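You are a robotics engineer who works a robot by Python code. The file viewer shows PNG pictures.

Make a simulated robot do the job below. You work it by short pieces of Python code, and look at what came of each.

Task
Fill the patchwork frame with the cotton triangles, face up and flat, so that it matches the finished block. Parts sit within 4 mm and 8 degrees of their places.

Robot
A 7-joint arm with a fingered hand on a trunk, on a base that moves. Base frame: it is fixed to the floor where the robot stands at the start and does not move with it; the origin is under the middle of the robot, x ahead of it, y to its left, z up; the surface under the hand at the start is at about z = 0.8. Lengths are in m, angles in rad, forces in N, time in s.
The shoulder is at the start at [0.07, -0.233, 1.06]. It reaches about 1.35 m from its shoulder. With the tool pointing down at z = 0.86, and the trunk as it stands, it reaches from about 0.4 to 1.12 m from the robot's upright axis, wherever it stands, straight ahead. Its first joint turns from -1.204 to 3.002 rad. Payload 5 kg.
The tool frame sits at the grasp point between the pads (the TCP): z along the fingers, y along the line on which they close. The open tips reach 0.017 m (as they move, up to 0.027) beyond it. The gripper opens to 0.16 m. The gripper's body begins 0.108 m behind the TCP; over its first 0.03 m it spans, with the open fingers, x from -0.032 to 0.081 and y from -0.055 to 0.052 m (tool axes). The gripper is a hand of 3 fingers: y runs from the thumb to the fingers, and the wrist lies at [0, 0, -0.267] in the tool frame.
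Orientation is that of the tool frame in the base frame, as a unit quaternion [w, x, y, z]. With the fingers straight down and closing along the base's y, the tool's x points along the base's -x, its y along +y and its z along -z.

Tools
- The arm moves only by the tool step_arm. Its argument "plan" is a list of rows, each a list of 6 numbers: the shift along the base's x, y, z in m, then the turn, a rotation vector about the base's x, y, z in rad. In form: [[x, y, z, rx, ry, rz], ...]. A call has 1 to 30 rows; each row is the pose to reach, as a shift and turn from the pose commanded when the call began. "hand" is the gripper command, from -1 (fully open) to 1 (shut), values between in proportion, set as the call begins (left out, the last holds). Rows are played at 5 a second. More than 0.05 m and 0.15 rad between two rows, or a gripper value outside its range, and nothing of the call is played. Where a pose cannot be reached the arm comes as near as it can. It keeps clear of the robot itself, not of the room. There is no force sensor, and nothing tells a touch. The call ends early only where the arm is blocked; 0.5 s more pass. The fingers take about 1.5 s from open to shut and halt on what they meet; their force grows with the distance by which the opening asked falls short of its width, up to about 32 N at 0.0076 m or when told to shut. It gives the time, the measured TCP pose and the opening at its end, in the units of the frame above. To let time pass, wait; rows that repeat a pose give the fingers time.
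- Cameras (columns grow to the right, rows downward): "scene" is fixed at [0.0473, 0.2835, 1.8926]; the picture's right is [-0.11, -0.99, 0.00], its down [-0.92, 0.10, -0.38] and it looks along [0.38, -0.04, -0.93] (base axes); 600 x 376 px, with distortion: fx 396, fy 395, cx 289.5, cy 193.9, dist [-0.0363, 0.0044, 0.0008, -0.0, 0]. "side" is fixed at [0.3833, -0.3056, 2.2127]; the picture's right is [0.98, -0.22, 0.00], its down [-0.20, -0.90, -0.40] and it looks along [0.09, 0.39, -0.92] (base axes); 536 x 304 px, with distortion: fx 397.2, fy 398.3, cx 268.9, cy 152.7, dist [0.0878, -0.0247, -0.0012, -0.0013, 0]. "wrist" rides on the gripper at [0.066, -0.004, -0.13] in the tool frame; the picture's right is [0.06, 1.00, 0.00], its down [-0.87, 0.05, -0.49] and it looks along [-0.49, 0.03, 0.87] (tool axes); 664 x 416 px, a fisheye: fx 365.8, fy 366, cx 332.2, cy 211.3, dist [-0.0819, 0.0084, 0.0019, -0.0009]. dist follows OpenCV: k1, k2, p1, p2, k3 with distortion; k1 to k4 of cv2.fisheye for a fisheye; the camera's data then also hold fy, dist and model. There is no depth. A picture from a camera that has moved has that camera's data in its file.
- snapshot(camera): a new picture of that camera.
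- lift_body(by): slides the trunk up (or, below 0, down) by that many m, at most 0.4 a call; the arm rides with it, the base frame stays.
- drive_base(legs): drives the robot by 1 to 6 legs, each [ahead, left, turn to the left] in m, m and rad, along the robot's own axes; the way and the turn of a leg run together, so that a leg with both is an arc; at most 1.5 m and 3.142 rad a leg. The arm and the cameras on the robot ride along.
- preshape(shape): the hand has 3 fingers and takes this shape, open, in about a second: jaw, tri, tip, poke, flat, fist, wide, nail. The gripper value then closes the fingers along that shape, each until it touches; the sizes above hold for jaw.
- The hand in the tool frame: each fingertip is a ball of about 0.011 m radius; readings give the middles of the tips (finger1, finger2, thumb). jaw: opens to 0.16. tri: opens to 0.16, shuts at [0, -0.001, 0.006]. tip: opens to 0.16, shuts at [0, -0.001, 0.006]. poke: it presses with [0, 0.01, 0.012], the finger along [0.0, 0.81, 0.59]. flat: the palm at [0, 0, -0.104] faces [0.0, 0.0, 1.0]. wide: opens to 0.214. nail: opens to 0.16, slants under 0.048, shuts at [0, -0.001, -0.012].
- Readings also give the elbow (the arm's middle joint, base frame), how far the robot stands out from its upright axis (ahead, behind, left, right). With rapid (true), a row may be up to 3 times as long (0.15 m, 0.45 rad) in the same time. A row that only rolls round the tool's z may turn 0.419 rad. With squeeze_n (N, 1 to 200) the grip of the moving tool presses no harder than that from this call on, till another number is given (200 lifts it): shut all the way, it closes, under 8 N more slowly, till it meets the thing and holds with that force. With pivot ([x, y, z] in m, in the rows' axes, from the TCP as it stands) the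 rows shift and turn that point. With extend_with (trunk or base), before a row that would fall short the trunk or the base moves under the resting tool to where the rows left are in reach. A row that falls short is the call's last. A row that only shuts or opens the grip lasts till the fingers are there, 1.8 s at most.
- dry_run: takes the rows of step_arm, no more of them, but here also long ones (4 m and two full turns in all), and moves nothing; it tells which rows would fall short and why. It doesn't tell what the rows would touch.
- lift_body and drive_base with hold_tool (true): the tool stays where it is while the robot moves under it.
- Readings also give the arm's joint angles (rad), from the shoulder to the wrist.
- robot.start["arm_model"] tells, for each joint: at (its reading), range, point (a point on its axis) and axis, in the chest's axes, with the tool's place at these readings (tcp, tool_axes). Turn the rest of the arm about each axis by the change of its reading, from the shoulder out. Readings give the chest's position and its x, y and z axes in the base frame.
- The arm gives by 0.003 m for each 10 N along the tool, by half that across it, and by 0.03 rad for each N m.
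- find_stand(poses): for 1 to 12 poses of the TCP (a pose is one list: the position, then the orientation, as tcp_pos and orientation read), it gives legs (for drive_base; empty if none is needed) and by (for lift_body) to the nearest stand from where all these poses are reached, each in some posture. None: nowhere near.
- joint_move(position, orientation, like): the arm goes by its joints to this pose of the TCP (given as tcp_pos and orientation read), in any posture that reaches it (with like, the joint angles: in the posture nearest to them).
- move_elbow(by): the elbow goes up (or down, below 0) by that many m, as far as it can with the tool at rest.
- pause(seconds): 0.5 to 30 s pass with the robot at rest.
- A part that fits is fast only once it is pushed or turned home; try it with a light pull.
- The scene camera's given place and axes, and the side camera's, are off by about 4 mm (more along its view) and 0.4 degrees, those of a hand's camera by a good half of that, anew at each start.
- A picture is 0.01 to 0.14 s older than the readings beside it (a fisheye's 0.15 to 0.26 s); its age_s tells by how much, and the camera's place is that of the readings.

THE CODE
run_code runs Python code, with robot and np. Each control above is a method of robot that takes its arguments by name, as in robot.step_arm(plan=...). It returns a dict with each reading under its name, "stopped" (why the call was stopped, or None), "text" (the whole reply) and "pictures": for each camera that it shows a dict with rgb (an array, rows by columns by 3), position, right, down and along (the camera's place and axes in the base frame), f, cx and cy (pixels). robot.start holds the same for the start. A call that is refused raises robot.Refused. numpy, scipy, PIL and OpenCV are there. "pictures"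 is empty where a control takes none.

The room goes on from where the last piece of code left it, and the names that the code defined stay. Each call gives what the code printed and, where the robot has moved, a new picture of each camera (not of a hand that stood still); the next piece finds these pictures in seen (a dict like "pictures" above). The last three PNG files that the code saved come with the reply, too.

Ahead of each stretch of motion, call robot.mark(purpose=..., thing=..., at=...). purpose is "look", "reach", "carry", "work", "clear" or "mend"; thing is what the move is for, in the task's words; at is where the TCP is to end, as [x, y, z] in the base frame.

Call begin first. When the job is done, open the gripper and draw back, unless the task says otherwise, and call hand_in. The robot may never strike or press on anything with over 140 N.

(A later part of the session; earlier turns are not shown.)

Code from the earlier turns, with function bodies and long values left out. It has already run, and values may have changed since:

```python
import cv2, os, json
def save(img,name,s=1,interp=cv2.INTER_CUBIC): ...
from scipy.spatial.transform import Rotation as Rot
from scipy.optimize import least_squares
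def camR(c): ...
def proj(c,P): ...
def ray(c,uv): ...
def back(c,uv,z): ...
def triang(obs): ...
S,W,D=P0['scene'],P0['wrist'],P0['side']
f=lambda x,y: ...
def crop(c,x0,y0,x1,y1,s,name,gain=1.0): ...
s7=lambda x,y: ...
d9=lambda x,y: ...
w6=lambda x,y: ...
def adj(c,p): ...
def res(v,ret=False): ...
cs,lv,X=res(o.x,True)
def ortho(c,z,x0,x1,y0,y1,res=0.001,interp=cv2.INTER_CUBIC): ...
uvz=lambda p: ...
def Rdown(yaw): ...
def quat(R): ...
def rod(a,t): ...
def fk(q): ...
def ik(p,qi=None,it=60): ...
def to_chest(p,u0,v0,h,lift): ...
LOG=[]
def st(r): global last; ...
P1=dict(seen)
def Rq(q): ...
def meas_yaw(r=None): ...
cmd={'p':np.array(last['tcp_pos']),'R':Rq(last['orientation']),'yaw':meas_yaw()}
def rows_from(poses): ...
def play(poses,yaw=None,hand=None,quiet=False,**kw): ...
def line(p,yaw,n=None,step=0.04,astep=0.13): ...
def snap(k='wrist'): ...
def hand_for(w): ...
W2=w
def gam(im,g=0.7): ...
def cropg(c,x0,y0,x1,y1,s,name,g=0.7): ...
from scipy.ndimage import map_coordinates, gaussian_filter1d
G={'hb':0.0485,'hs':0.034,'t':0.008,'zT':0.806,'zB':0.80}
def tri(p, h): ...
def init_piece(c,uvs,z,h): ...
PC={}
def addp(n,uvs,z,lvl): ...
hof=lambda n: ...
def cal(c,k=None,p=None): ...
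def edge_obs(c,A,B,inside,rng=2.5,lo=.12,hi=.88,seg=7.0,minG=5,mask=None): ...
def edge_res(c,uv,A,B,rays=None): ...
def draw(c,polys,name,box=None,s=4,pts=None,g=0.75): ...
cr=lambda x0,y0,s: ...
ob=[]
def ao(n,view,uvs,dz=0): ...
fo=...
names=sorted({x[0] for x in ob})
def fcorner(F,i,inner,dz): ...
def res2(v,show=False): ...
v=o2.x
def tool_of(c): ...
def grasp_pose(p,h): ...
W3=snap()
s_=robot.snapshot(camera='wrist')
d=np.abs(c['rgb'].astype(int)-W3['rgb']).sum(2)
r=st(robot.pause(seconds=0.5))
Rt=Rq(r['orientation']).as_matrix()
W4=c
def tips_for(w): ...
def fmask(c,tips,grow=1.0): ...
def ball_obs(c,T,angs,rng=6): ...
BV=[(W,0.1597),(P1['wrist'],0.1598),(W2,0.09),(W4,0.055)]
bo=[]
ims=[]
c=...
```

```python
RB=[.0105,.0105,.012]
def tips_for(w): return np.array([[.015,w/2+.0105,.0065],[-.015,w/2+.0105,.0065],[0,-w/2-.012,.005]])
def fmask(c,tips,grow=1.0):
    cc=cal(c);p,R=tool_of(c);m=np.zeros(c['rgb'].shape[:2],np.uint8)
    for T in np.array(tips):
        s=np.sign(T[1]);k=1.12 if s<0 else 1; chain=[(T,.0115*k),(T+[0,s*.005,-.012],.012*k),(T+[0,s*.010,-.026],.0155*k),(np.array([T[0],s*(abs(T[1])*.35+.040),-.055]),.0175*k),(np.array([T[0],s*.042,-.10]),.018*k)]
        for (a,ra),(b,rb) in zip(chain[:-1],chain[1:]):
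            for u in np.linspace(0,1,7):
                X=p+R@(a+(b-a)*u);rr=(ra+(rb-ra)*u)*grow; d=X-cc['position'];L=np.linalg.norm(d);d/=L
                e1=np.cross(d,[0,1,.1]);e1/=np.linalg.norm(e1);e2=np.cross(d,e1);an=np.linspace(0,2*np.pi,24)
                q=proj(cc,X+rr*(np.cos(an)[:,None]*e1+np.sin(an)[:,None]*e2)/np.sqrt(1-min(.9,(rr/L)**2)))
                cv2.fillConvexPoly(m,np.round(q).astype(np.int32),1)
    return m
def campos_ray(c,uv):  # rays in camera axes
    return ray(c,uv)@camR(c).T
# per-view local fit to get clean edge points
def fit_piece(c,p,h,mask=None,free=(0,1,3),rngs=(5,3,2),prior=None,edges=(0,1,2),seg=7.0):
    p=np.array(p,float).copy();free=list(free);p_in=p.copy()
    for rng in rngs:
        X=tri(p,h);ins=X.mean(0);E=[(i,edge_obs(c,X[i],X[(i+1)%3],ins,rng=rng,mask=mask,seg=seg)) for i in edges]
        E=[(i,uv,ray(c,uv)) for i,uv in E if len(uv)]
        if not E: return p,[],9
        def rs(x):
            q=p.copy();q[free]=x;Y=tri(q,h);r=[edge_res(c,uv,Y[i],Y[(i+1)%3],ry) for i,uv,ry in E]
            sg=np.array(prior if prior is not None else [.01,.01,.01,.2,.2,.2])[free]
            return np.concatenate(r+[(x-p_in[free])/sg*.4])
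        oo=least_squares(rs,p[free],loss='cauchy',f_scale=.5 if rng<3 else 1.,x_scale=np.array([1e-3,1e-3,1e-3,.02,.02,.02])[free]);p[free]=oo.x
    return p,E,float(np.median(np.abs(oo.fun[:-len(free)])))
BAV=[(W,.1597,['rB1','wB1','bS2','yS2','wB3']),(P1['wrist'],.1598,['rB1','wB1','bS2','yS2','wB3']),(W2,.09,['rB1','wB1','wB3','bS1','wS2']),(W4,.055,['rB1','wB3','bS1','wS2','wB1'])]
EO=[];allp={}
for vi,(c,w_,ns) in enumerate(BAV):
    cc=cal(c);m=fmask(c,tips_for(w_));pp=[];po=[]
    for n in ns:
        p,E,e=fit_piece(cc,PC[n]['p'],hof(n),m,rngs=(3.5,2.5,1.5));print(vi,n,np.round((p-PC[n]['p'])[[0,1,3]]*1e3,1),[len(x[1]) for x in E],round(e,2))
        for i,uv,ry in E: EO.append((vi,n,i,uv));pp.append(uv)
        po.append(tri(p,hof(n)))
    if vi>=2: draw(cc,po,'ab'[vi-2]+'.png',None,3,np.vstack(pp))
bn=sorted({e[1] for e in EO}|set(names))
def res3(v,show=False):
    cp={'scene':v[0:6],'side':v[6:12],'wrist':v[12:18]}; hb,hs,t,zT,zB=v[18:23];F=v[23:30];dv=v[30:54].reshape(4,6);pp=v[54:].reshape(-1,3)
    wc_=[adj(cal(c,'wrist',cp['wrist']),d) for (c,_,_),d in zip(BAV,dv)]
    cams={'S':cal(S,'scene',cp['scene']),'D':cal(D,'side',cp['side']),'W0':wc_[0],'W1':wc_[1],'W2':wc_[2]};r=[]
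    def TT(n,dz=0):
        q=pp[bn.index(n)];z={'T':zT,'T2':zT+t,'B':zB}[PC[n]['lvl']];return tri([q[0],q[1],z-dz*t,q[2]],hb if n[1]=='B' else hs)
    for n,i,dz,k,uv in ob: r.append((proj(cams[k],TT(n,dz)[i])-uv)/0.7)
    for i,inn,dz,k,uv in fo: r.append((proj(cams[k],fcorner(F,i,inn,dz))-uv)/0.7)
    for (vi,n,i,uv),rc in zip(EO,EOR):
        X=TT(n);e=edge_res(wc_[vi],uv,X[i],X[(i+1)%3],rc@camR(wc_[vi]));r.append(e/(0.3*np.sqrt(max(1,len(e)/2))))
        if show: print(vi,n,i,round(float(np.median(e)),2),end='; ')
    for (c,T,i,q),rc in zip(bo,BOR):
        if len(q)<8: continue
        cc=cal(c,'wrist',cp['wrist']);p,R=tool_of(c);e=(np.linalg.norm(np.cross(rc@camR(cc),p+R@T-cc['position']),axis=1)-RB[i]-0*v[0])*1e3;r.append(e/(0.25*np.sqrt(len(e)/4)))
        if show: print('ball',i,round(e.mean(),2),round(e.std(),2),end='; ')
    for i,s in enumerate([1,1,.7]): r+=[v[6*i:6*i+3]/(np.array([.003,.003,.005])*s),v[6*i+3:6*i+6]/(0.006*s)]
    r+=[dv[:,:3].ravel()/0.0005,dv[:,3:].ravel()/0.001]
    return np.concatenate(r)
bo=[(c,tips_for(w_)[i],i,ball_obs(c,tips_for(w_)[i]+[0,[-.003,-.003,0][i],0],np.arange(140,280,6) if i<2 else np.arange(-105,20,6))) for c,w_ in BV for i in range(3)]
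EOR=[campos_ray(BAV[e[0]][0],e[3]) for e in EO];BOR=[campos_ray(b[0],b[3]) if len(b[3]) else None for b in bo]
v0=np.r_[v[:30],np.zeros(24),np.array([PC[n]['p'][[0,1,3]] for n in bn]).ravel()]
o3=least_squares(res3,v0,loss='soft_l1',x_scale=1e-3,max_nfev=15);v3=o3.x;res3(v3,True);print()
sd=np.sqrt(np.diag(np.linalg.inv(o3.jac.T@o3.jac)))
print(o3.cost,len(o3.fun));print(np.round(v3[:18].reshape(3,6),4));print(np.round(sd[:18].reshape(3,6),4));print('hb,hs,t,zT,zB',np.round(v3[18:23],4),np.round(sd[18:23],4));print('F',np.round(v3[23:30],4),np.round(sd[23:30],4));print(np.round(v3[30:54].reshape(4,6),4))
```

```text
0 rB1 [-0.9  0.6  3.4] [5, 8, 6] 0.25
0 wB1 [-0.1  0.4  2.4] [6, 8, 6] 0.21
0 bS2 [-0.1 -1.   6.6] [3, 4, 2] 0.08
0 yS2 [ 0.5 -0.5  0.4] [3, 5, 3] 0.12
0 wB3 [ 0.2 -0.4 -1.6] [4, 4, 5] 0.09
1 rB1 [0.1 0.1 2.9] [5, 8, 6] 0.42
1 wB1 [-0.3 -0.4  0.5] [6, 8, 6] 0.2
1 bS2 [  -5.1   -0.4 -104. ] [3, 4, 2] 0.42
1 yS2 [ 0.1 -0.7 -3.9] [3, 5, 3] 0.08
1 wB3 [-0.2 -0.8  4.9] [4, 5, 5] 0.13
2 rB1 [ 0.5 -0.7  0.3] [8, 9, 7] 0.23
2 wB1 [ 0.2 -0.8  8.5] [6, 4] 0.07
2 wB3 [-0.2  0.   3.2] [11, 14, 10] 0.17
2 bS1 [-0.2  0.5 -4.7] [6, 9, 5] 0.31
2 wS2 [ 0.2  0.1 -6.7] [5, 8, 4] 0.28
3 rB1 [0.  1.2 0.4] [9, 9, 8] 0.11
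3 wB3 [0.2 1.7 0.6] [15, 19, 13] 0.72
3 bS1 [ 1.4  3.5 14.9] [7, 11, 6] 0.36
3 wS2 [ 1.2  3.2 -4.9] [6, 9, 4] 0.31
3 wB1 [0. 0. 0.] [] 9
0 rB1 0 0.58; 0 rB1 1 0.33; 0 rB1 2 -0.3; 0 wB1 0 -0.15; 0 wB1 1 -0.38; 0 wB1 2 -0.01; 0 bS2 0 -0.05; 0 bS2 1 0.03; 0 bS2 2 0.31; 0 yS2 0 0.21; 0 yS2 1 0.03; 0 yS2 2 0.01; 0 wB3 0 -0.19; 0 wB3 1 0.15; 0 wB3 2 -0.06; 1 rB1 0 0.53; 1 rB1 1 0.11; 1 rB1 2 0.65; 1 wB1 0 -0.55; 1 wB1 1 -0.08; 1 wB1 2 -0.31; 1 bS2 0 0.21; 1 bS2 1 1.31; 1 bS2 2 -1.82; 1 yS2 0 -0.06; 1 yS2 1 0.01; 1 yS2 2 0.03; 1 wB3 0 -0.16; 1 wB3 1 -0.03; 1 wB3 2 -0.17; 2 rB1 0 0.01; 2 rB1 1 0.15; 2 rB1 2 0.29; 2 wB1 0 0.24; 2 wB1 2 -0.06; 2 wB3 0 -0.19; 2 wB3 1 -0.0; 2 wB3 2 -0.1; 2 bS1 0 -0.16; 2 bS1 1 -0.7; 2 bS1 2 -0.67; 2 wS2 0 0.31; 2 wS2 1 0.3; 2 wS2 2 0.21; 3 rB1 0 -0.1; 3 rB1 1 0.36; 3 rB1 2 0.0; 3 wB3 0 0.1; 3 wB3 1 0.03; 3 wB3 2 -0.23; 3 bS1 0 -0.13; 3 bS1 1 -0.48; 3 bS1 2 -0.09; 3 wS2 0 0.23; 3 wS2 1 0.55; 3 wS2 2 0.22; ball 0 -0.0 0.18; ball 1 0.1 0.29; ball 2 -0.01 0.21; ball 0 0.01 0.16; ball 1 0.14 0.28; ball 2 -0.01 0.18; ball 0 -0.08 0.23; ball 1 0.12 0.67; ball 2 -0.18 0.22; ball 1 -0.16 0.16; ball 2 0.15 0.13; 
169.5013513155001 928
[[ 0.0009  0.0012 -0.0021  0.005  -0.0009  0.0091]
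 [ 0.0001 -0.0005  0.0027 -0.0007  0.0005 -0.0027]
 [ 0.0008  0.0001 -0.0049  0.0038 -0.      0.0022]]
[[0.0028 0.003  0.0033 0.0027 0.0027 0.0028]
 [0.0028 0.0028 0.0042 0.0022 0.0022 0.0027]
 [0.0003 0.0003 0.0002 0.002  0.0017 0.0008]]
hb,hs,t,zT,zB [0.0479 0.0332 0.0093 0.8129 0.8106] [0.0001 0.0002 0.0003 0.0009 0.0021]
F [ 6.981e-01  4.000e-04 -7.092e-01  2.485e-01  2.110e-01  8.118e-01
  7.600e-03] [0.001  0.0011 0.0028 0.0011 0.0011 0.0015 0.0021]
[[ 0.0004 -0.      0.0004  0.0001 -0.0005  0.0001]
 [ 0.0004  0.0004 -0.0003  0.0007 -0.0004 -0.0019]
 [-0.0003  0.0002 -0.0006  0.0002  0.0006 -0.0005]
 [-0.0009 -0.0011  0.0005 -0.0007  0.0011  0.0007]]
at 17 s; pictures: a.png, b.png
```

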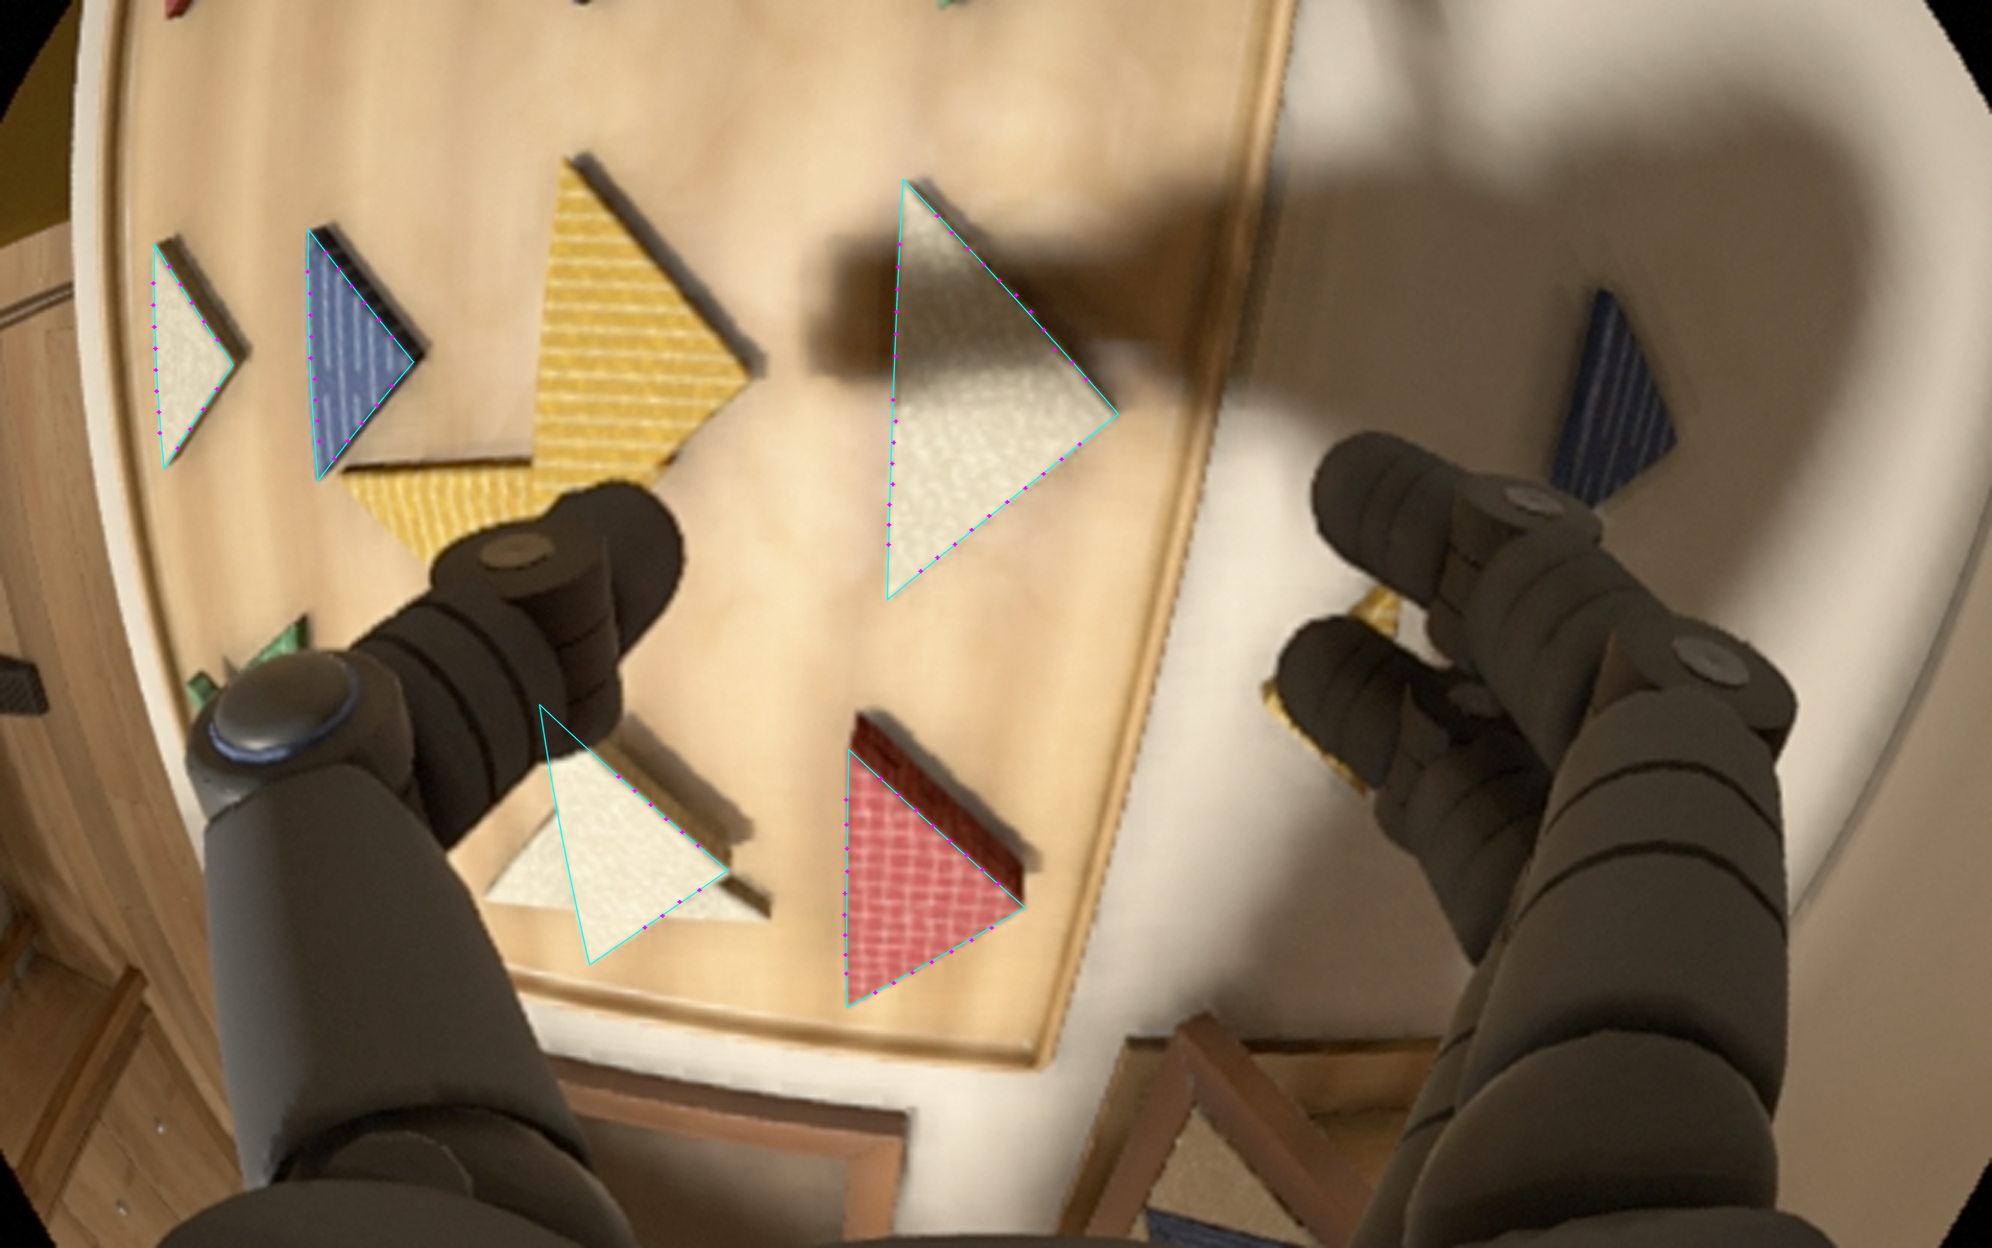

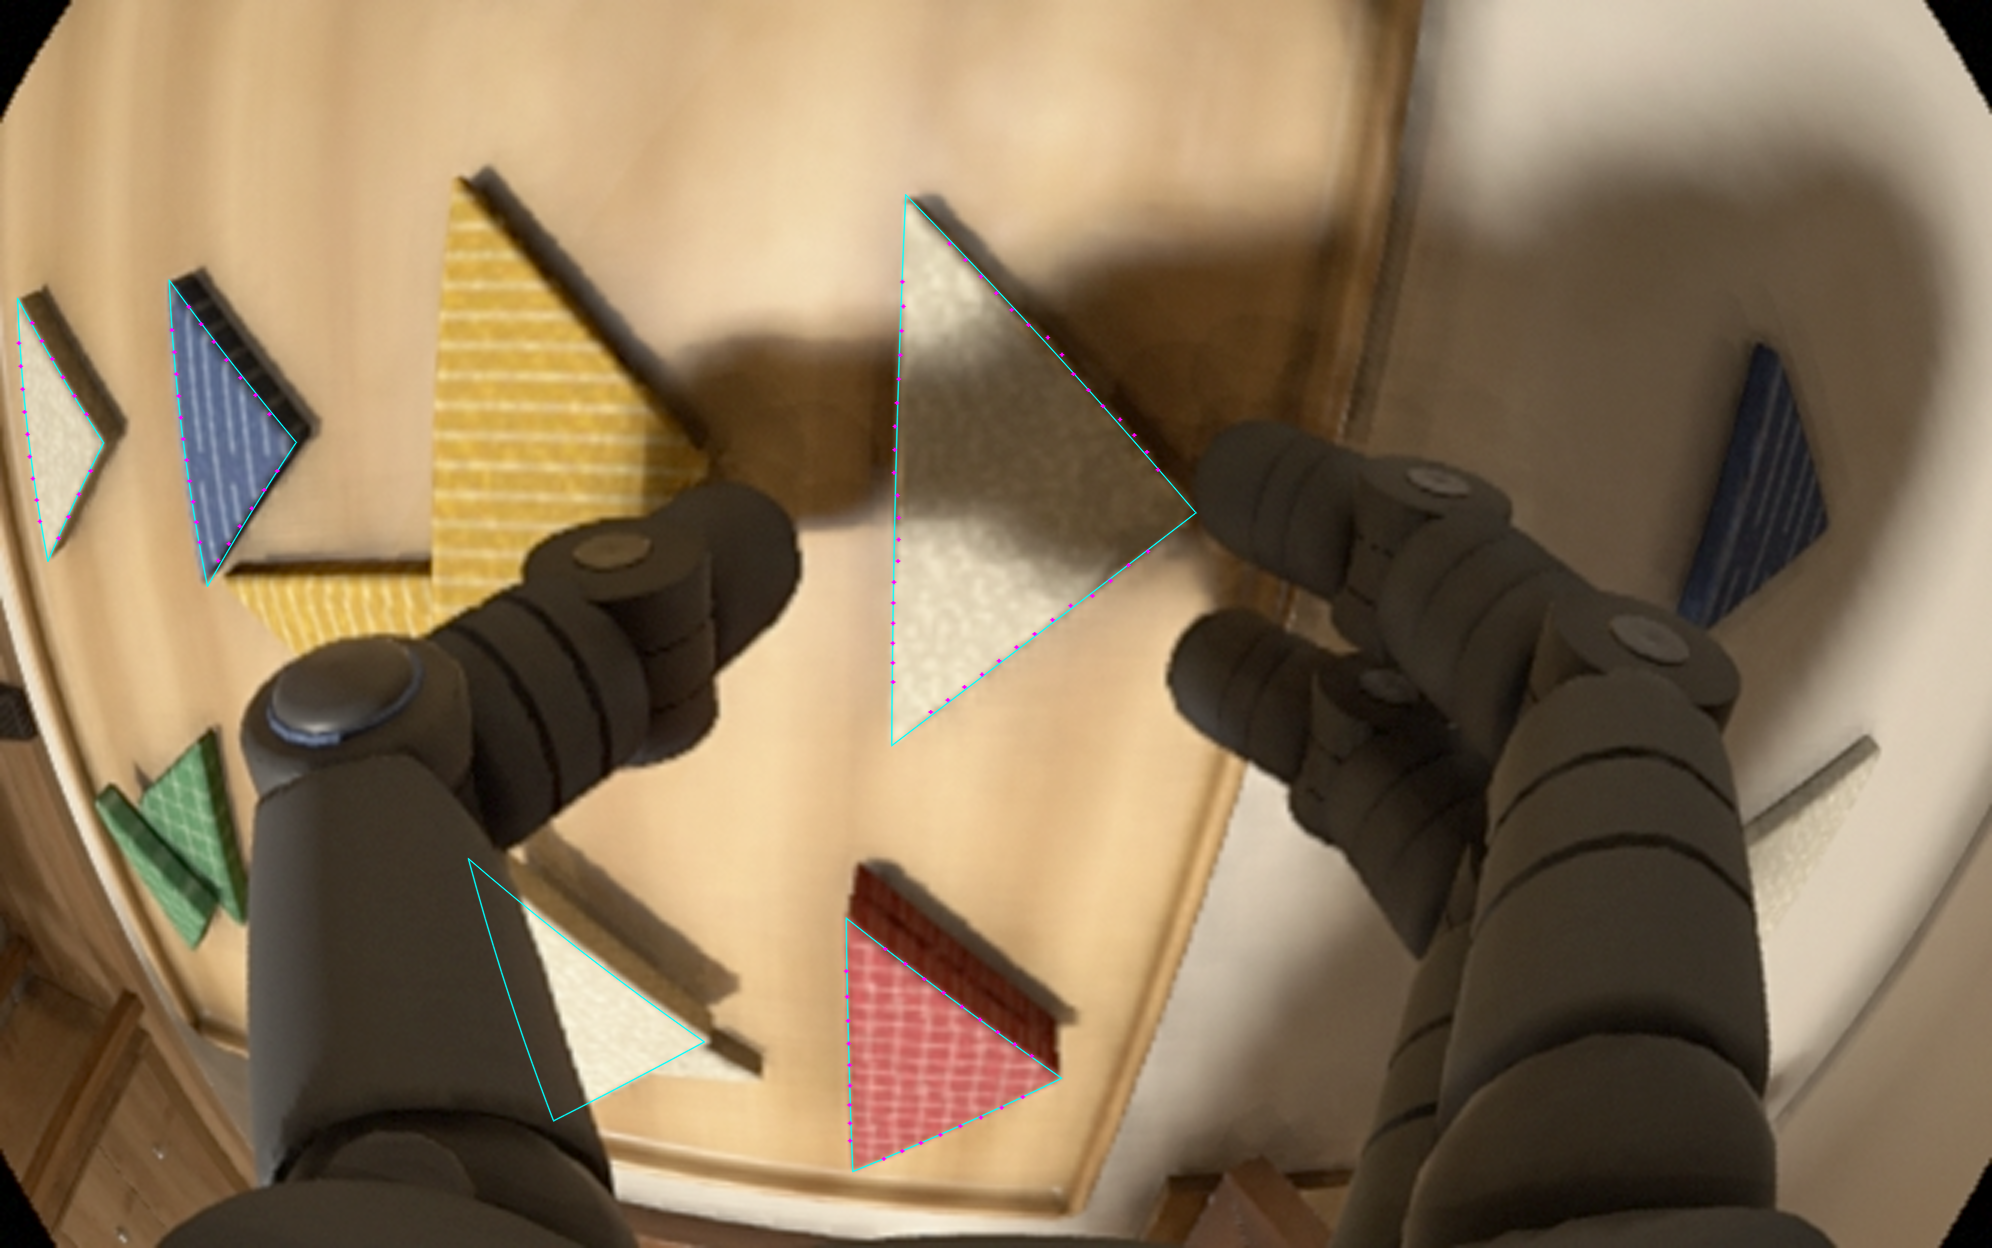

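```python
CAL={'scene':v3[0:6].copy(),'side':v3[6:12].copy(),'wrist':v3[12:18].copy()}
G.update(hb=.0479,hs=.0332,t=0.009,zT=.813,zB=.809);FR=v3[23:30].copy()
for n in PC: PC[n]['p'][2]+={'T':0,'T2':0,'B':0,None:.006}[PC[n]['lvl']]
for n,q in zip(bn,v3[54:].reshape(-1,3)): PC[n]['p'][[0,1,3]]=q
for n in PC:
    if PC[n]['lvl']:
        z={'T':G['zT'],'T2':G['zT']+.009,'B':G['zB']}[PC[n]['lvl']]
        PC[n]['p'][2]=z
# re-seed pieces not in the adjustment from the scene picture with the new calibration
Sc=cal(S)
for n in PC:
    if n not in bn:
        old=PC[n]['p'].copy(); zold={'T':.806,'T2':.815,'B':.80,None:.811}[PC[n]['lvl']]; old[2]=zold
        PC[n]['p']=init_piece(Sc,proj(cs['S'],tri(old,hof(n))),PC[n]['p'][2],0)
def grasp_pose(p,h):
    d=np.array([np.cos(p[3]),np.sin(p[3]),0]); return np.array([p[0],p[1],0])+d*(h/2-0.0052), p[3]-np.pi/2
def wrap(a): return (a+np.pi)%(2*np.pi)-np.pi
def yaw_of(R): return np.arctan2(R[1,1],R[0,1])-np.pi/2
def shiftcam(c,d):
    c=dict(c);c['position']=np.asarray(c['position'])+d;return c
c=shiftcam(W4,v3[48:51]);tp,tR=tool_of(c);print(tp,cmd['p'])
m=fmask(c,tips_for(.055));p,E,e=fit_piece(cal(c),PC['wB3']['p'],G['hb'],m);print(p,PC['wB3']['p'],e)
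gp,gy=grasp_pose(p,G['hb']);gp[2]=0.804+0.017+0.0015
dlt=gp-tp;dy=wrap(gy-yaw_of(tR));print(dlt,dy)
tgt=cmd['p']+dlt;yw=cmd['yaw']+dy
robot.mark(purpose='reach',thing='big white cotton triangle',at=gp.tolist())
z0=cmd['p'][2]
ps=[(np.r_[tgt[:2],z0+(tgt[2]-z0)*s],Rdown(yw)) for s in (.15,.35,.6,.85,1)]
r=play(ps,yw,hand=hand_for(0.047));print(r['fingertips'])
Wa=snap()
r=play([ps[-1]],hand=1,squeeze_n=5);print(r['fingertips'])
Wb=snap()
save(np.vstack([draw(cal(x),[tri(p,G['hb'])],None,(150,40,520,310),4) for x in (Wa,Wb)]),'a.png')
```

```text
[0.47964898 0.3406044  0.83964731] [0.4836866  0.34038504 0.8385    ]
[0.46787752 0.32992175 0.813      0.93198361 0.         0.        ] [0.46786362 0.32981338 0.813      0.93169977 0.         0.        ] 0.4450472970669647
[-0.00059191  0.00436993 -0.01714731] 0.0015815974774451291
t 18.6 stopped None tcp [0.4811, 0.3461, 0.8233] q [0.0, 0.314, 0.949, 0.0] open 0.0469 elbow uvz [0.4898 0.4389 1.3783] J [1.642, 0.565, -2.066, 1.852, -1.115, -0.07, 2.765]
[[0.0151, 0.0347, 0.0055], [-0.0154, 0.0341, 0.0057], [-0.0002, -0.0348, 0.0051]]
t 19.7 stopped None tcp [0.4812, 0.346, 0.8233] q [0.0, 0.314, 0.949, 0.0] open 0.0336 elbow uvz [0.4898 0.4389 1.3783] J [1.642, 0.565, -2.066, 1.85, -1.115, -0.07, 2.765]
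[[0.0154, 0.0261, 0.0055], [-0.0158, 0.029, 0.0055], [-0.0002, -0.0283, 0.0052]]
at 20 s; pictures: scene, wrist, side
```

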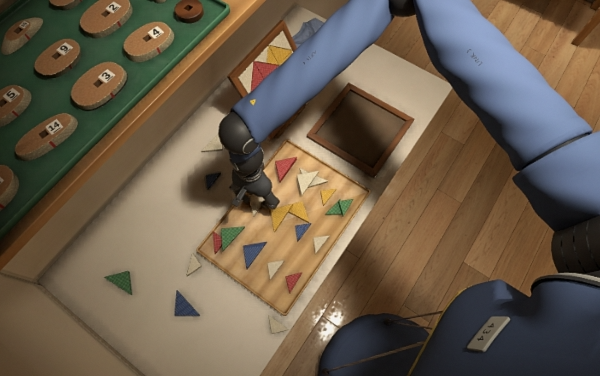

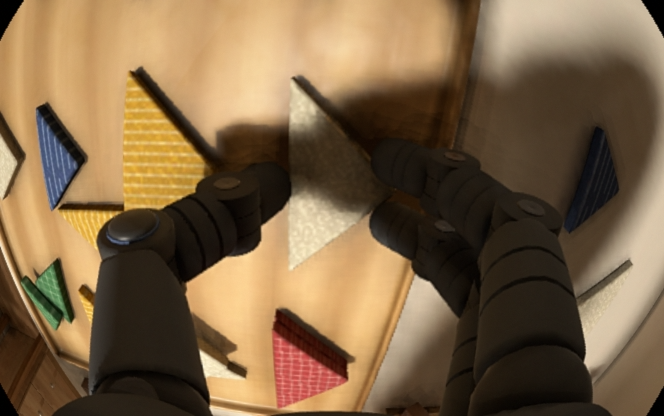

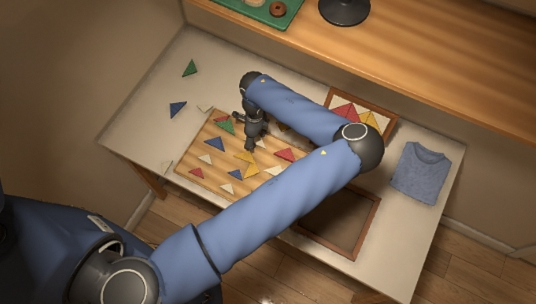

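```python
ims=[]
for x,w_ in ((Wa,.047),(Wb,.034)):
    cc=cal(x);tp,tR=tool_of(x);m=fmask(x,tips_for(w_))
    q,E,e=fit_piece(cc,p,G['hb'],m,free=(0,1,2,3));print(np.round(tp,4),np.round(q,4),e,'in tool',np.round(tR.T@(q[:3]-tp),4),wrap(q[3]-np.pi/2-yaw_of(tR)))
    q2,E2,e=fit_piece(cc,p,G['hb'],m);print(np.round(q2,4),e,'in tool',np.round(tR.T@(q2[:3]-tp),4))
    ims.append(draw(cc,[tri(q,G['hb'])],None,(220,60,450,290),4,np.vstack([u[1] for u in E]),g=.55))
save(np.hstack(ims),'d.png')
```

```text
[0.4803 0.3466 0.8233] [0.469  0.3303 0.8131 0.9351 0.     0.    ] 0.2565865253363237 in tool [-0.0006 -0.0199  0.0102] 0.004494905088597179
[0.469  0.3303 0.813  0.9351 0.     0.    ] 0.23902592059041847 in tool [-0.0007 -0.0199  0.0103]
[0.4804 0.3466 0.8232] [0.4698 0.3315 0.8127 0.9377 0.     0.    ] 0.25282962171033685 in tool [-0.0005 -0.0185  0.0106] 0.007233818177691198
[0.4696 0.3315 0.813  0.9369 0.     0.    ] 0.22471293580060786 in tool [-0.0004 -0.0185  0.0103]
at 20 s; pictures: d.png
```

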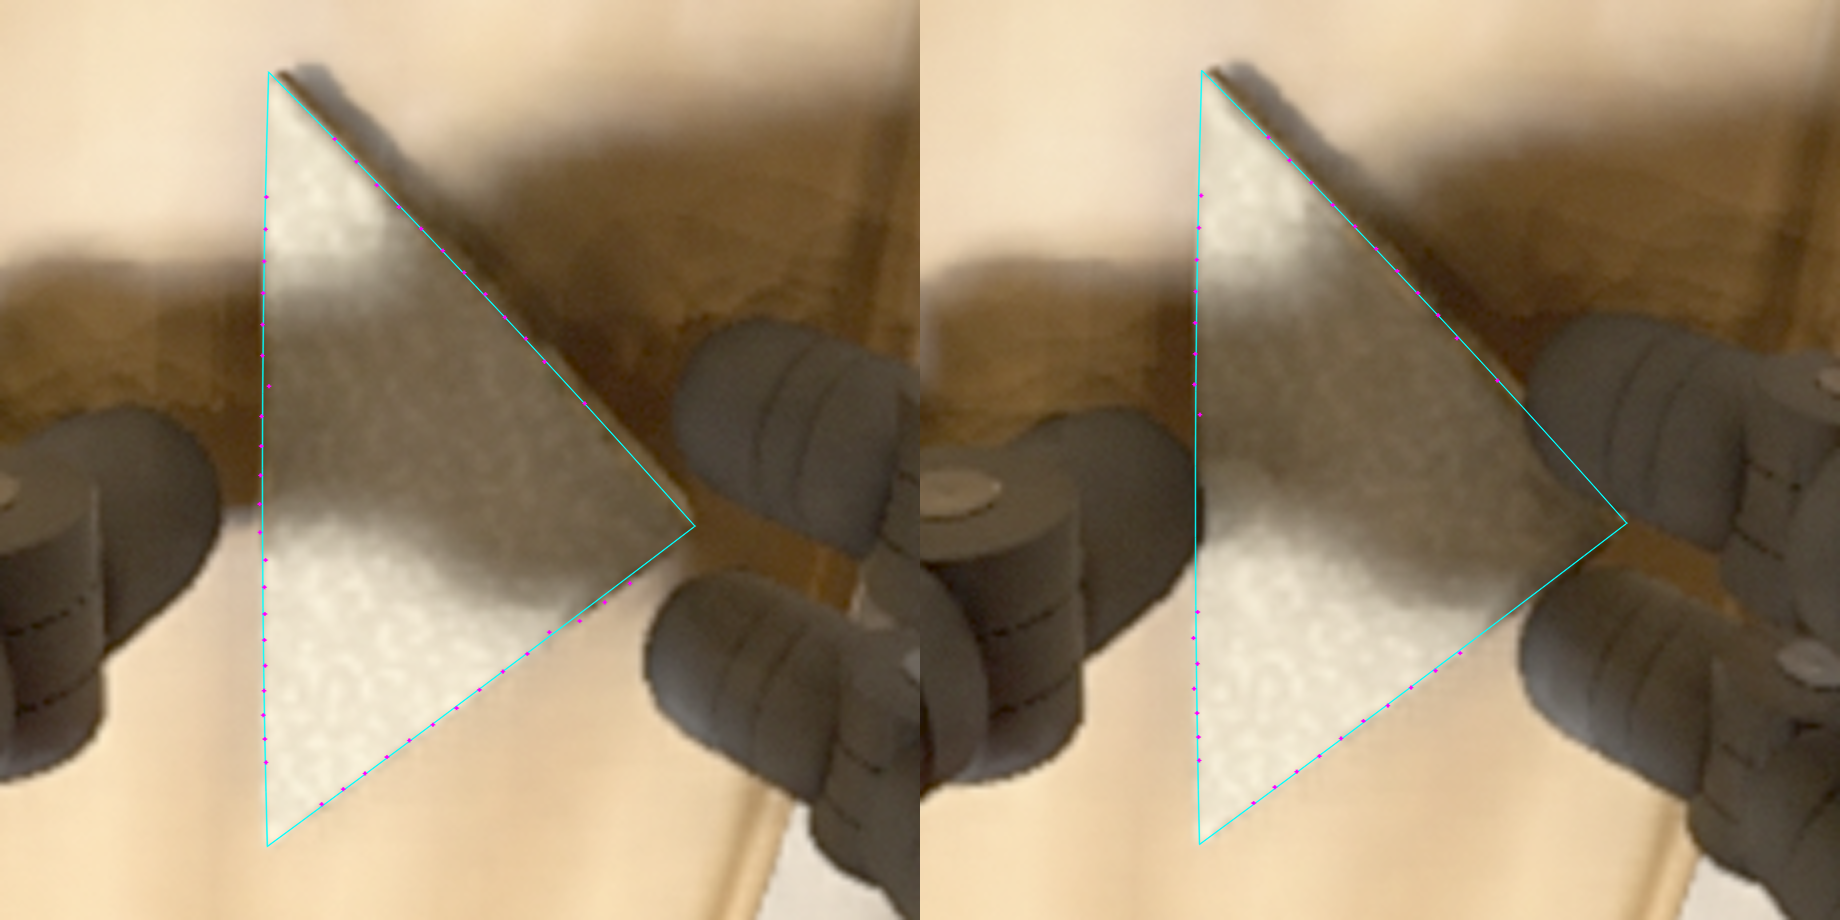

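```python
A_=0.0701
# name: colour,size, apex (cells), middle of hypotenuse (cells)
TG={'wFL':('wB',(0,3),(.5,2.5)),'wFR':('wB',(3,3),(2.5,2.5)),'wNL':('wB',(0,0),(.5,.5)),'wNR':('wB',(3,0),(2.5,.5)),
'rBa':('rB',(1,2),(.5,2.5)),'rBb':('rB',(1,2),(1.5,2.5)),'yBa':('yB',(2,2),(2.5,2.5)),'yBb':('yB',(2,2),(2.5,1.5)),
'gBa':('gB',(2,1),(2.5,.5)),'gBb':('gB',(2,1),(1.5,.5)),'bBa':('bB',(1,1),(.5,.5)),'bBb':('bB',(1,1),(.5,1.5)),
'wF':('wS',(1.5,2.5),(1.5,3)),'wR':('wS',(2.5,1.5),(3,1.5)),'wN':('wS',(1.5,.5),(1.5,0)),'wL':('wS',(.5,1.5),(0,1.5)),
'ySo':('yS',(1.5,2.5),(2,2.5)),'gSo':('gS',(2.5,1.5),(2.5,1)),'bSo':('bS',(1.5,.5),(1,.5)),'rSo':('rS',(.5,1.5),(.5,2)),
'rSc':('rS',(1.5,1.5),(1.5,2)),'ySc':('yS',(1.5,1.5),(2,1.5)),'gSc':('gS',(1.5,1.5),(1.5,1)),'bSc':('bS',(1.5,1.5),(1,1.5))}
G['zF']=0.813
def target(k):
    kind,ap,hm=TG[k];Rz=rod(np.array([0,0,1.]),FR[2])[:2,:2]
    ap=Rz@((np.array(ap)-1.5)*A_)+FR[:2];hm=Rz@((np.array(hm)-1.5)*A_)+FR[:2];d=(ap-hm)/np.linalg.norm(ap-hm);m=hm+d*0.0007
    return np.array([m[0],m[1],G['zF'],np.arctan2(d[1],d[0]),0,0])
hk=lambda k:G['hb'] if TG[k][0][1]=='B' else G['hs']
def dry(p,yaw,n=12):
    ps=line(cmd['p']+[0,0,.03],cmd['yaw'],n=1);p0=ps[-1][0]
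    ps+=[(p0+(np.array(p)+[0,0,.03]-p0)*s,Rdown(cmd['yaw']+(yaw-cmd['yaw'])*s)) for s in np.arange(1,n+1)/n]+[(np.array(p),Rdown(yaw))]
    try: return robot.dry_run(plan=rows_from(ps))['text'].split('fingertips')[0].strip()
    except robot.Refused as e: return 'refused '+str(e)
for k in TG:
    gp,gy=grasp_pose(target(k),hk(k));gp[2]=.828;gy=(gy+np.radians(90))%(2*np.pi)-np.radians(90)
    print(k,np.round(gp,3),round(np.degrees(gy)),dry(gp,gy)[:260])
    if gy<-1 or gy>3.9:
        g2=gy+2*np.pi*(1 if gy<0 else -1);print('    alt',round(np.degrees(g2)),dry(gp,g2)[:260])
for n in PC:
    gp,gy=grasp_pose(PC[n]['p'],hof(n));gp[2]=.822;gy=(gy+np.radians(90))%(2*np.pi)-np.radians(90)
    print(n,np.round(gp,3),round(np.degrees(gy)),dry(gp,gy)[:260])
```

```text
wFL [0.689 0.119 0.828] 4 every row is in reach
wFR [0.816 0.009 0.828] -86 every row is in reach
    alt 274 would fall short: row 8, 9, 10, 11, 12, 13 (row 8: joint 5, 7 at its end (1 is at the shoulder); short by 0.015 m and 2.374 rad; another posture of the arm reaches the last pose; with extend_with the robot looks for a place from which the rows are in reach)
wNL [ 0.58  -0.009  0.828] 94 every row is in reach
wNR [ 0.707 -0.118  0.828] 184 would fall short: row 11, 12, 13, 14 (row 11: joint 7 at its end (1 is at the shoulder); short by 0.016 m and 2.234 rad; another posture of the arm reaches the last pose; with extend_with the robot looks for a place from which the rows are in reach)
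rBa [0.692 0.08  0.828] 184 would fall short: row 11, 12, 13, 14 (row 11: joint 5, 7 at its end (1 is at the shoulder); short by 0.01 m and 2.356 rad; another posture of the arm reaches the last pose; with extend_with the robot looks for a place from which the rows are in reach)
rBb [0.724 0.052 0.828] 94 every row is in reach
yBa [0.778 0.006 0.828] 94 every row is in reach
yBb [ 0.75  -0.026  0.828] 4 every row is in reach
gBa [ 0.704 -0.079  0.828] 4 every row is in reach
gBb [ 0.672 -0.051  0.828] -86 every row is in reach
    alt 274 would fall short: row 8, 9, 10, 11, 12, 13 (row 8: joint 5, 7 at its end (1 is at the shoulder); short by 0.015 m and 2.548 rad; another posture of the arm reaches the last pose; with extend_with the robot looks for a place from which the rows are in reach)
bBa [ 0.619 -0.006  0.828] -86 would fall short: row 9, 10, 11, 12, 13, 14 (row 9: joint 5, 7 at its end (1 is at the shoulder); short by 0.02 m and 0.052 rad; another posture of the arm reaches the last pose; with extend_with the robot looks for a place from which the rows are in reach)
    alt 274 would fall short: row 8, 9, 10, 11, 12, 13, 14 (row 8: joint 5, 7 at its end (1 is at the shoulder); short by 0.014 m and 2.653 rad; another posture of the arm reaches the last pose; with extend_with the robot looks for a place from which the rows are in reach
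bBb [0.646 0.027 0.828] 184 would fall short: row 11, 12, 13, 14 (row 11: joint 5, 7 at its end (1 is at the shoulder); short by 0.011 m and 2.409 rad; another posture of the arm reaches the last pose; with extend_with the robot looks for a place from which the rows are in reach)
wF [0.759 0.071 0.828] 139 every row is in reach
wR [ 0.769 -0.06   0.828] 49 every row is in reach
wN [ 0.637 -0.07   0.828] -41 every row is in reach
wL [0.627 0.061 0.828] 229 would fall short: row 10, 11, 12, 13, 14 (row 10: joint 5, 7 at its end (1 is at the shoulder); short by 0.009 m and 2.234 rad; another posture of the arm reaches the last pose; with extend_with the robot looks for a place from which the rows are in reach)
    alt -131 would fall short: row 4, 5, 6, 7, 8, 9, 10, 11, 12, 13, 14 (row 4: joint 5, 7 at its end (1 is at the shoulder); short by 0.005 m and 0.035 rad; another posture of the arm reaches the last pose; with extend_with the robot looks for a place from which the rows 
ySo [0.761 0.039 0.828] 49 every row is in reach
gSo [ 0.736 -0.063  0.828] -41 every row is in reach
bSo [ 0.635 -0.038  0.828] 229 would fall short: row 10, 11, 12, 13, 14 (row 10: joint 7 at its end (1 is at the shoulder); short by 0.013 m and 2.199 rad; another posture of the arm reaches the last pose; with extend_with the robot looks for a place from which the rows are in reach)
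    alt -131 would fall short: row 4, 5, 6, 7, 8, 9, 10, 11, 12, 13, 14 (row 4: joint 5, 7 at its end (1 is at the shoulder); short by 0.007 m and 0.035 rad; another posture of the arm reaches the last pose; with extend_with the robot looks for a place from which the rows 
rSo [0.66  0.063 0.828] 139 every row is in reach
rSc [0.713 0.018 0.828] 139 every row is in reach
ySc [ 0.715 -0.015  0.828] 49 every row is in reach
gSc [ 0.683 -0.017  0.828] -41 every row is in reach
bSc [0.681 0.015 0.828] 229 would fall short: row 10, 11, 12, 13, 14 (row 10: joint 5, 7 at its end (1 is at the shoulder); short by 0.011 m and 2.129 rad; another posture of the arm reaches the last pose; with extend_with the robot looks for a place from which the rows are in reach)
    alt -131 would fall short: row 5, 6, 7, 8, 9, 10, 11, 12, 13, 14 (row 5: joint 5, 7 at its end (1 is at the shoulder); short by 0.032 m and 0.14 rad; another posture of the arm reaches the last pose; with extend_with the robot looks for a place from which the rows are 
rB1 [0.579 0.259 0.822] -38 every row is in reach
wB1 [0.527 0.198 0.822] -39 every row is in reach
wB2 [0.531 0.18  0.822] 58 every row is in reach
wB3 [0.479 0.345 0.822] -37 every row is in reach
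yB1 [0.429 0.286 0.822] -38 every row is in reach
yB2 [0.44  0.23  0.822] 237 would fall short: row 9, 10, 11, 12, 13, 14 (row 9: joint 5, 7 at its end (1 is at the shoulder); short by 0.006 m and 2.862 rad; another posture of the arm reaches the last pose; with extend_with the robot looks for a place from which the rows are in reach)
gB1 [0.383 0.43  0.822] -45 every row is in reach
bB1 [0.327 0.37  0.822] -40 would fall short: row 12, 13 (row 12: joint 5, 7 at its end (1 is at the shoulder); short by 0.007 m and 0.017 rad; another posture of the arm reaches the last pose; with extend_with the robot looks for a place from which the rows are in reach)
rS1 [0.365 0.462 0.822] 183 would fall short: row 11, 12, 13, 14 (row 11: joint 5, 7 at its end (1 is at the shoulder); short by 0.007 m and 2.88 rad; another posture of the arm reaches the last pose; with extend_with the robot looks for a place from which the rows are in reach)
rS2 [0.237 0.265 0.822] -36 would fall short: row 8, 9, 10, 11, 12, 13, 14 (row 8: joint 5, 7 at its end (1 is at the shoulder); short by 0.009 m and 0.0 rad; another posture of the arm reaches the last pose; with extend_with the robot looks for a place from which the rows are in reach)
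wS1 [0.278 0.312 0.822] -40 would fall short: row 9, 10, 11, 12, 13, 14 (row 9: joint 5, 7 at its end (1 is at the shoulder); short by 0.011 m and 0.017 rad; another posture of the arm reaches the last pose; with extend_with the robot looks for a place from which the rows are in reach)
wS2 [0.338 0.178 0.822] -44 would fall short: row 9, 10, 11, 12, 13, 14 (row 9: joint 5, 7 at its end (1 is at the shoulder); short by 0.011 m and 0.017 rad; another posture of the arm reaches the last pose; with extend_with the robot looks for a place from which the rows are in reach)
bS1 [0.378 0.226 0.822] -41 would fall short: row 12, 13, 14 (row 12: joint 5, 7 at its end (1 is at the shoulder); short by 0.008 m and 0.017 rad; the last pose is in reach with the trunk moved by 0.05 m; with extend_with the robot looks for a place from which the rows are in reach)
yS1 [0.477 0.14  0.822] -43 every row is in reach
gS1 [0.437 0.092 0.822] -38 every row is in reach
gS2 [0.43  0.12  0.822] 131 every row is in reach
wB4 [0.684 0.461 0.822] 136 every row is in reach
yS2 [0.595 0.38  0.822] 149 would fall short: row 13, 14 (row 13: joint 5, 7 at its end (1 is at the shoulder); short by 0.003 m and 2.443 rad; another posture of the arm reaches the last pose; with extend_with the robot looks for a place from which the rows are in reach)
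bS2 [0.564 0.476 0.822] -39 every row is in reach
wS3 [0.308 0.531 0.822] 165 would fall short: row 12, 13, 14 (row 12: joint 5, 7 at its end (1 is at the shoulder); short by 0.01 m and 2.88 rad; another posture of the arm reaches the last pose; with extend_with the robot looks for a place from which the rows are in reach)
wS4 [0.124 0.319 0.822] 49 every row is in reach
gB2 [0.283 0.727 0.822] 235 would fall short: row 9, 10, 11, 12, 13, 14 (row 9: joint 5, 7 at its end (1 is at the shoulder); short by 0.017 m and 2.793 rad; another posture of the arm reaches the last pose; with extend_with the robot looks for a place from which the rows are in reach)
bB2 [0.194 0.561 0.822] 40 every row is in reach
at 20 s; pictures: scene, wrist, side
```

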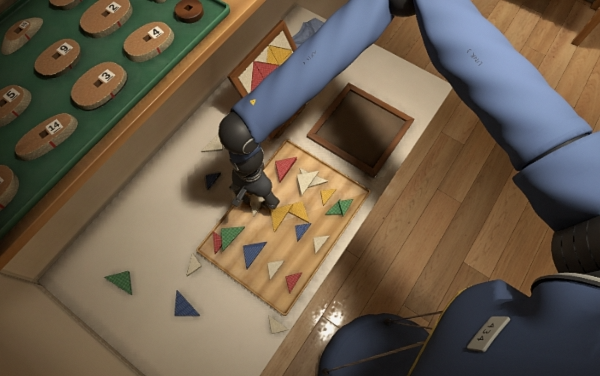

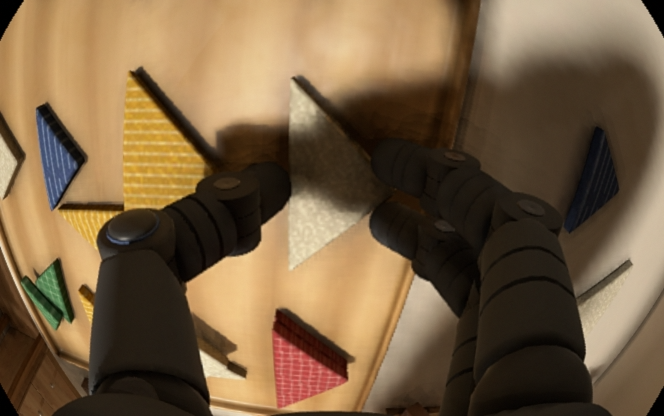

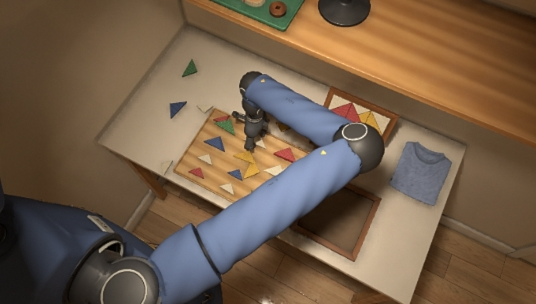

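```python
def rows_from(poses):
    out=[];prev=np.zeros(3)
    for p,R in poses:
        rv=(R*cmd['R'].inv()).as_rotvec();a=np.linalg.norm(rv)
        if a>1e-6:
            cands=[rv+2*np.pi*k*rv/a for k in (-1,0,1)];rv=min(cands,key=lambda x:np.linalg.norm(x-prev))
        prev=rv;out.append([*map(float,p-cmd['p']),*map(float,rv)])
    return out
REQ=[]
for k in TG:
    gp,gy=grasp_pose(target(k),hk(k));gp[2]=.828;REQ.append((k,gp,(gy+np.radians(90))%(2*np.pi)-np.radians(90)))
for n in PC:
    gp,gy=grasp_pose(PC[n]['p'],hof(n));gp[2]=.822;REQ.append((n,gp,(gy+np.radians(90))%(2*np.pi)-np.radians(90)))
import time;t0=time.time()
for k,gp,gy in REQ:
    if -0.5<gy<2.3: continue
    o_=[]
    for dz in (0,.1,.18):
        t=dry(gp-[0,0,dz],gy);o_.append('ok' if t.startswith('every') else t[t.find('(row'):][:75])
    print(k,round(np.degrees(gy)),o_)
print(time.time()-t0)
```

```text
wFR -86 ['ok', 'ok', 'ok']
wNR 184 ['ok', 'ok', 'ok']
rBa 184 ['ok', 'ok', 'ok']
gBb -86 ['ok', 'ok', 'ok']
bBa -86 ['(row 9: joint 5, 7 at its end (1 is at the shoulder); short by 0.02 m and 0', 'ok', 'ok']
bBb 184 ['ok', 'ok', 'ok']
wF 139 ['ok', 'ok', 'ok']
wN -41 ['ok', 'ok', 'ok']
wL 229 ['ok', 'ok', 'ok']
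gSo -41 ['ok', 'ok', 'ok']
bSo 229 ['ok', 'ok', 'ok']
rSo 139 ['ok', 'ok', 'ok']
rSc 139 ['ok', 'ok', 'ok']
gSc -41 ['ok', 'ok', 'ok']
bSc 229 ['ok', 'ok', 'ok']
rB1 -38 ['ok', 'ok', 'ok']
wB1 -39 ['ok', 'ok', 'ok']
wB3 -37 ['ok', 'ok', 'ok']
yB1 -38 ['ok', 'ok', 'ok']
yB2 237 ['ok', 'ok', 'ok']
gB1 -45 ['ok', 'ok', 'ok']
bB1 -40 ['(row 12: joint 5, 7 at its end (1 is at the shoulder); short by 0.007 m and', 'ok', 'ok']
rS1 183 ['ok', 'ok', 'ok']
rS2 -36 ['(row 8: joint 5, 7 at its end (1 is at the shoulder); short by 0.009 m and ', '(row 10: joint 5, 7 at its end (1 is at the shoulder); short by 0.013 m and', 'ok']
wS1 -40 ['(row 9: joint 5, 7 at its end (1 is at the shoulder); short by 0.011 m and ', '(row 11: joint 5, 7 at its end (1 is at the shoulder); short by 0.01 m and ', 'ok']
wS2 -44 ['(row 9: joint 5, 7 at its end (1 is at the shoulder); short by 0.011 m and ', '(row 12: joint 5, 7 at its end (1 is at the shoulder); short by 0.021 m and', 'ok']
bS1 -41 ['(row 12: joint 5, 7 at its end (1 is at the shoulder); short by 0.008 m and', 'ok', 'ok']
yS1 -43 ['ok', 'ok', 'ok']
gS1 -38 ['ok', 'ok', 'ok']
wB4 136 ['ok', 'ok', 'ok']
yS2 149 ['ok', 'ok', 'ok']
bS2 -39 ['ok', 'ok', 'ok']
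wS3 165 ['ok', 'ok', 'ok']
gB2 235 ['ok', 'ok', 'ok']
36.05945181846619
at 20 s; pictures: scene, wrist, side
```

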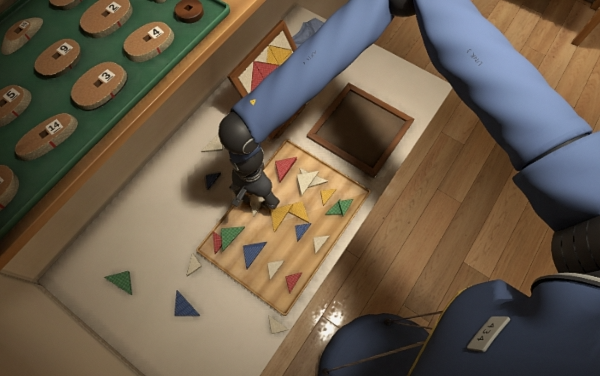

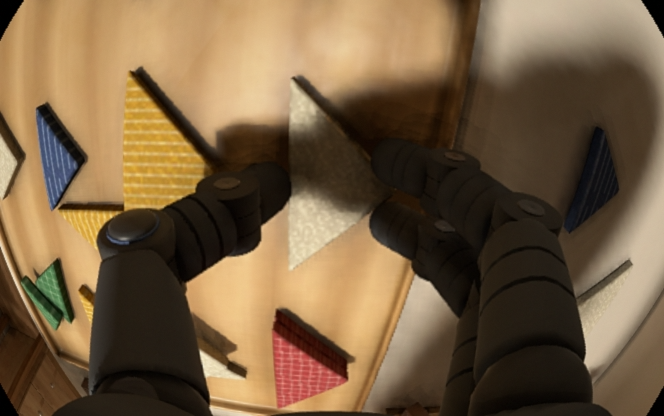

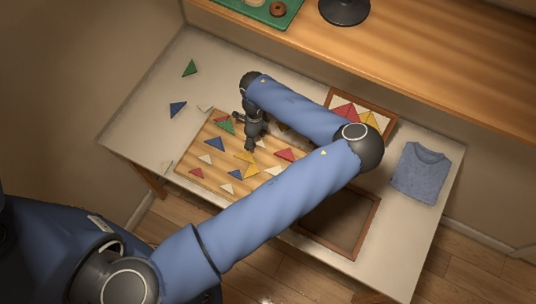

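```python
def sm(x): x=np.clip(x,0,1);return x*x*(3-2*x)
def trap(s,a=.2):
    s=np.clip(s,0,1);vm=1/(1-a)
    return np.where(s<a,vm*s*s/(2*a),np.where(s>1-a,1-vm*(1-s)**2/(2*a),vm*(s-a/2)))
def arc(p,yaw,ztop,via=None,vstep=.042,astep=.14,up=2,down=2,R1=None):
    # rise, travel with the turn, and sink, blended into one path
    p=np.array(p,float);p0=cmd['p'];y0=cmd['yaw'];d=np.linalg.norm((p-p0)[:2])
    if via is not None: d=np.linalg.norm(np.array(via)-p0[:2])*.5+np.linalg.norm(np.array(via)-p[:2])*.5+d*.55
    n=int(np.ceil(max(3,d/vstep/.8,abs(yaw-y0)/astep/.8)))
    n=min(n,30-up-1);N=n+up+1;out=[]
    tl0=(Rdown(y0).inv()*cmd['R']).as_rotvec();tl1=np.zeros(3) if R1 is None else (Rdown(yaw).inv()*R1).as_rotvec()
    for i in range(1,N+1):
        s=float(trap((i-up)/n))
        xy=p0[:2]+(p-p0)[:2]*s if via is None else (1-s)**2*p0[:2]+2*s*(1-s)*np.array(via)+s*s*p[:2]
        z=p0[2]+(ztop-p0[2])*sm(i/(up+1.5))+(p[2]-ztop)*sm((i-(N-down-1.5))/(down+1.5))
        out.append((np.r_[xy,z],Rdown(y0+(yaw-y0)*s)*Rot.from_rotvec(tl0+(tl1-tl0)*s)))
    return out
def go(ps,yaw,check=True,**kw):
    rows=np.array(rows_from(ps));dd=np.diff(np.vstack([np.zeros(6),rows]),axis=0)
    if np.linalg.norm(dd[:,3:],axis=1).max()>.149 or np.linalg.norm(dd[:,:3],axis=1).max()>.0499: kw['rapid']=True
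    if check:
        t=robot.dry_run(plan=rows.tolist())['text']
        if not t.startswith('every'): raise RuntimeError(t)
    return play(ps,yaw,**kw)
def in_tool(p,tp,tR):
    return np.r_[tR.T@(p[:3]-tp),wrap(p[3]-np.pi/2-yaw_of(tR))]
def from_tool(hp,tp,tR):
    return np.r_[tp+tR@hp[:3],yaw_of(tR)+np.pi/2+hp[3],0,0]
def tool_for(tg,hp,yref):
    yw=yref+wrap(tg[3]-np.pi/2-hp[3]-yref);R=Rdown(yw).as_matrix();return tg[:3]-R@hp[:3],yw
tp,tR=tool_of(Wb);HP=in_tool(q2,tp,tR);print(HP)
OFFS=[tool_of(x)[0]-pc for x,pc in ((W2,np.array([0.484,0.346,0.90])),(W4,np.array([0.4836866,0.34038504,0.8385])),(Wb,cmd['p']))];print(np.round(OFFS,4))
off=np.mean(OFFS,0);yoff=wrap(yaw_of(tR)-cmd['yaw']);print(off,yoff)
tg=target('wFL');tpos,ty=tool_for(tg+[0,0,.017,0,0,0],HP,0.07)
robot.mark(purpose='carry',thing='big white cotton triangle',at=tpos.tolist())
ps=arc(tpos-off,ty-yoff,.868)
r=go(ps,ty-yoff);print(r['fingertips'])
Wc=snap();tp,tR=tool_of(Wc);print(tp,tpos)
def frame_polys(): return [np.array([fcorner(FR,i,inn,0) for i in range(4)]) for inn in (0,1)]
draw(cal(Wc),frame_polys()+[tri(from_tool(HP,tp,tR),G['hb'])],'a.png',s=3);
```

```text
[-0.00036431 -0.01849912  0.01027091  0.00644173]
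[[-0.0034  0.001   0.0014]
 [-0.0032  0.0013  0.0007]
 [-0.0027  0.0018  0.0019]]
[-0.00307241  0.00136434  0.00133761] -0.0018824477296082165
t 22.9 stopped None tcp [0.6906, 0.1179, 0.84] q [-0.001, -0.034, 0.999, 0.0] open 0.0001 elbow uvz [0.6951 0.2469 1.3859] J [1.703, 1.066, -2.117, 1.869, -1.141, -0.068, 1.573]
[[0.015, 0.0074, 0.0044], [-0.0158, 0.008, 0.0057], [-0.0003, -0.0077, 0.0034]]
[0.68960044 0.11751513 0.83826468] [0.68881383 0.11840542 0.84027091]
at 23 s; pictures: scene, wrist, side, a.png
```

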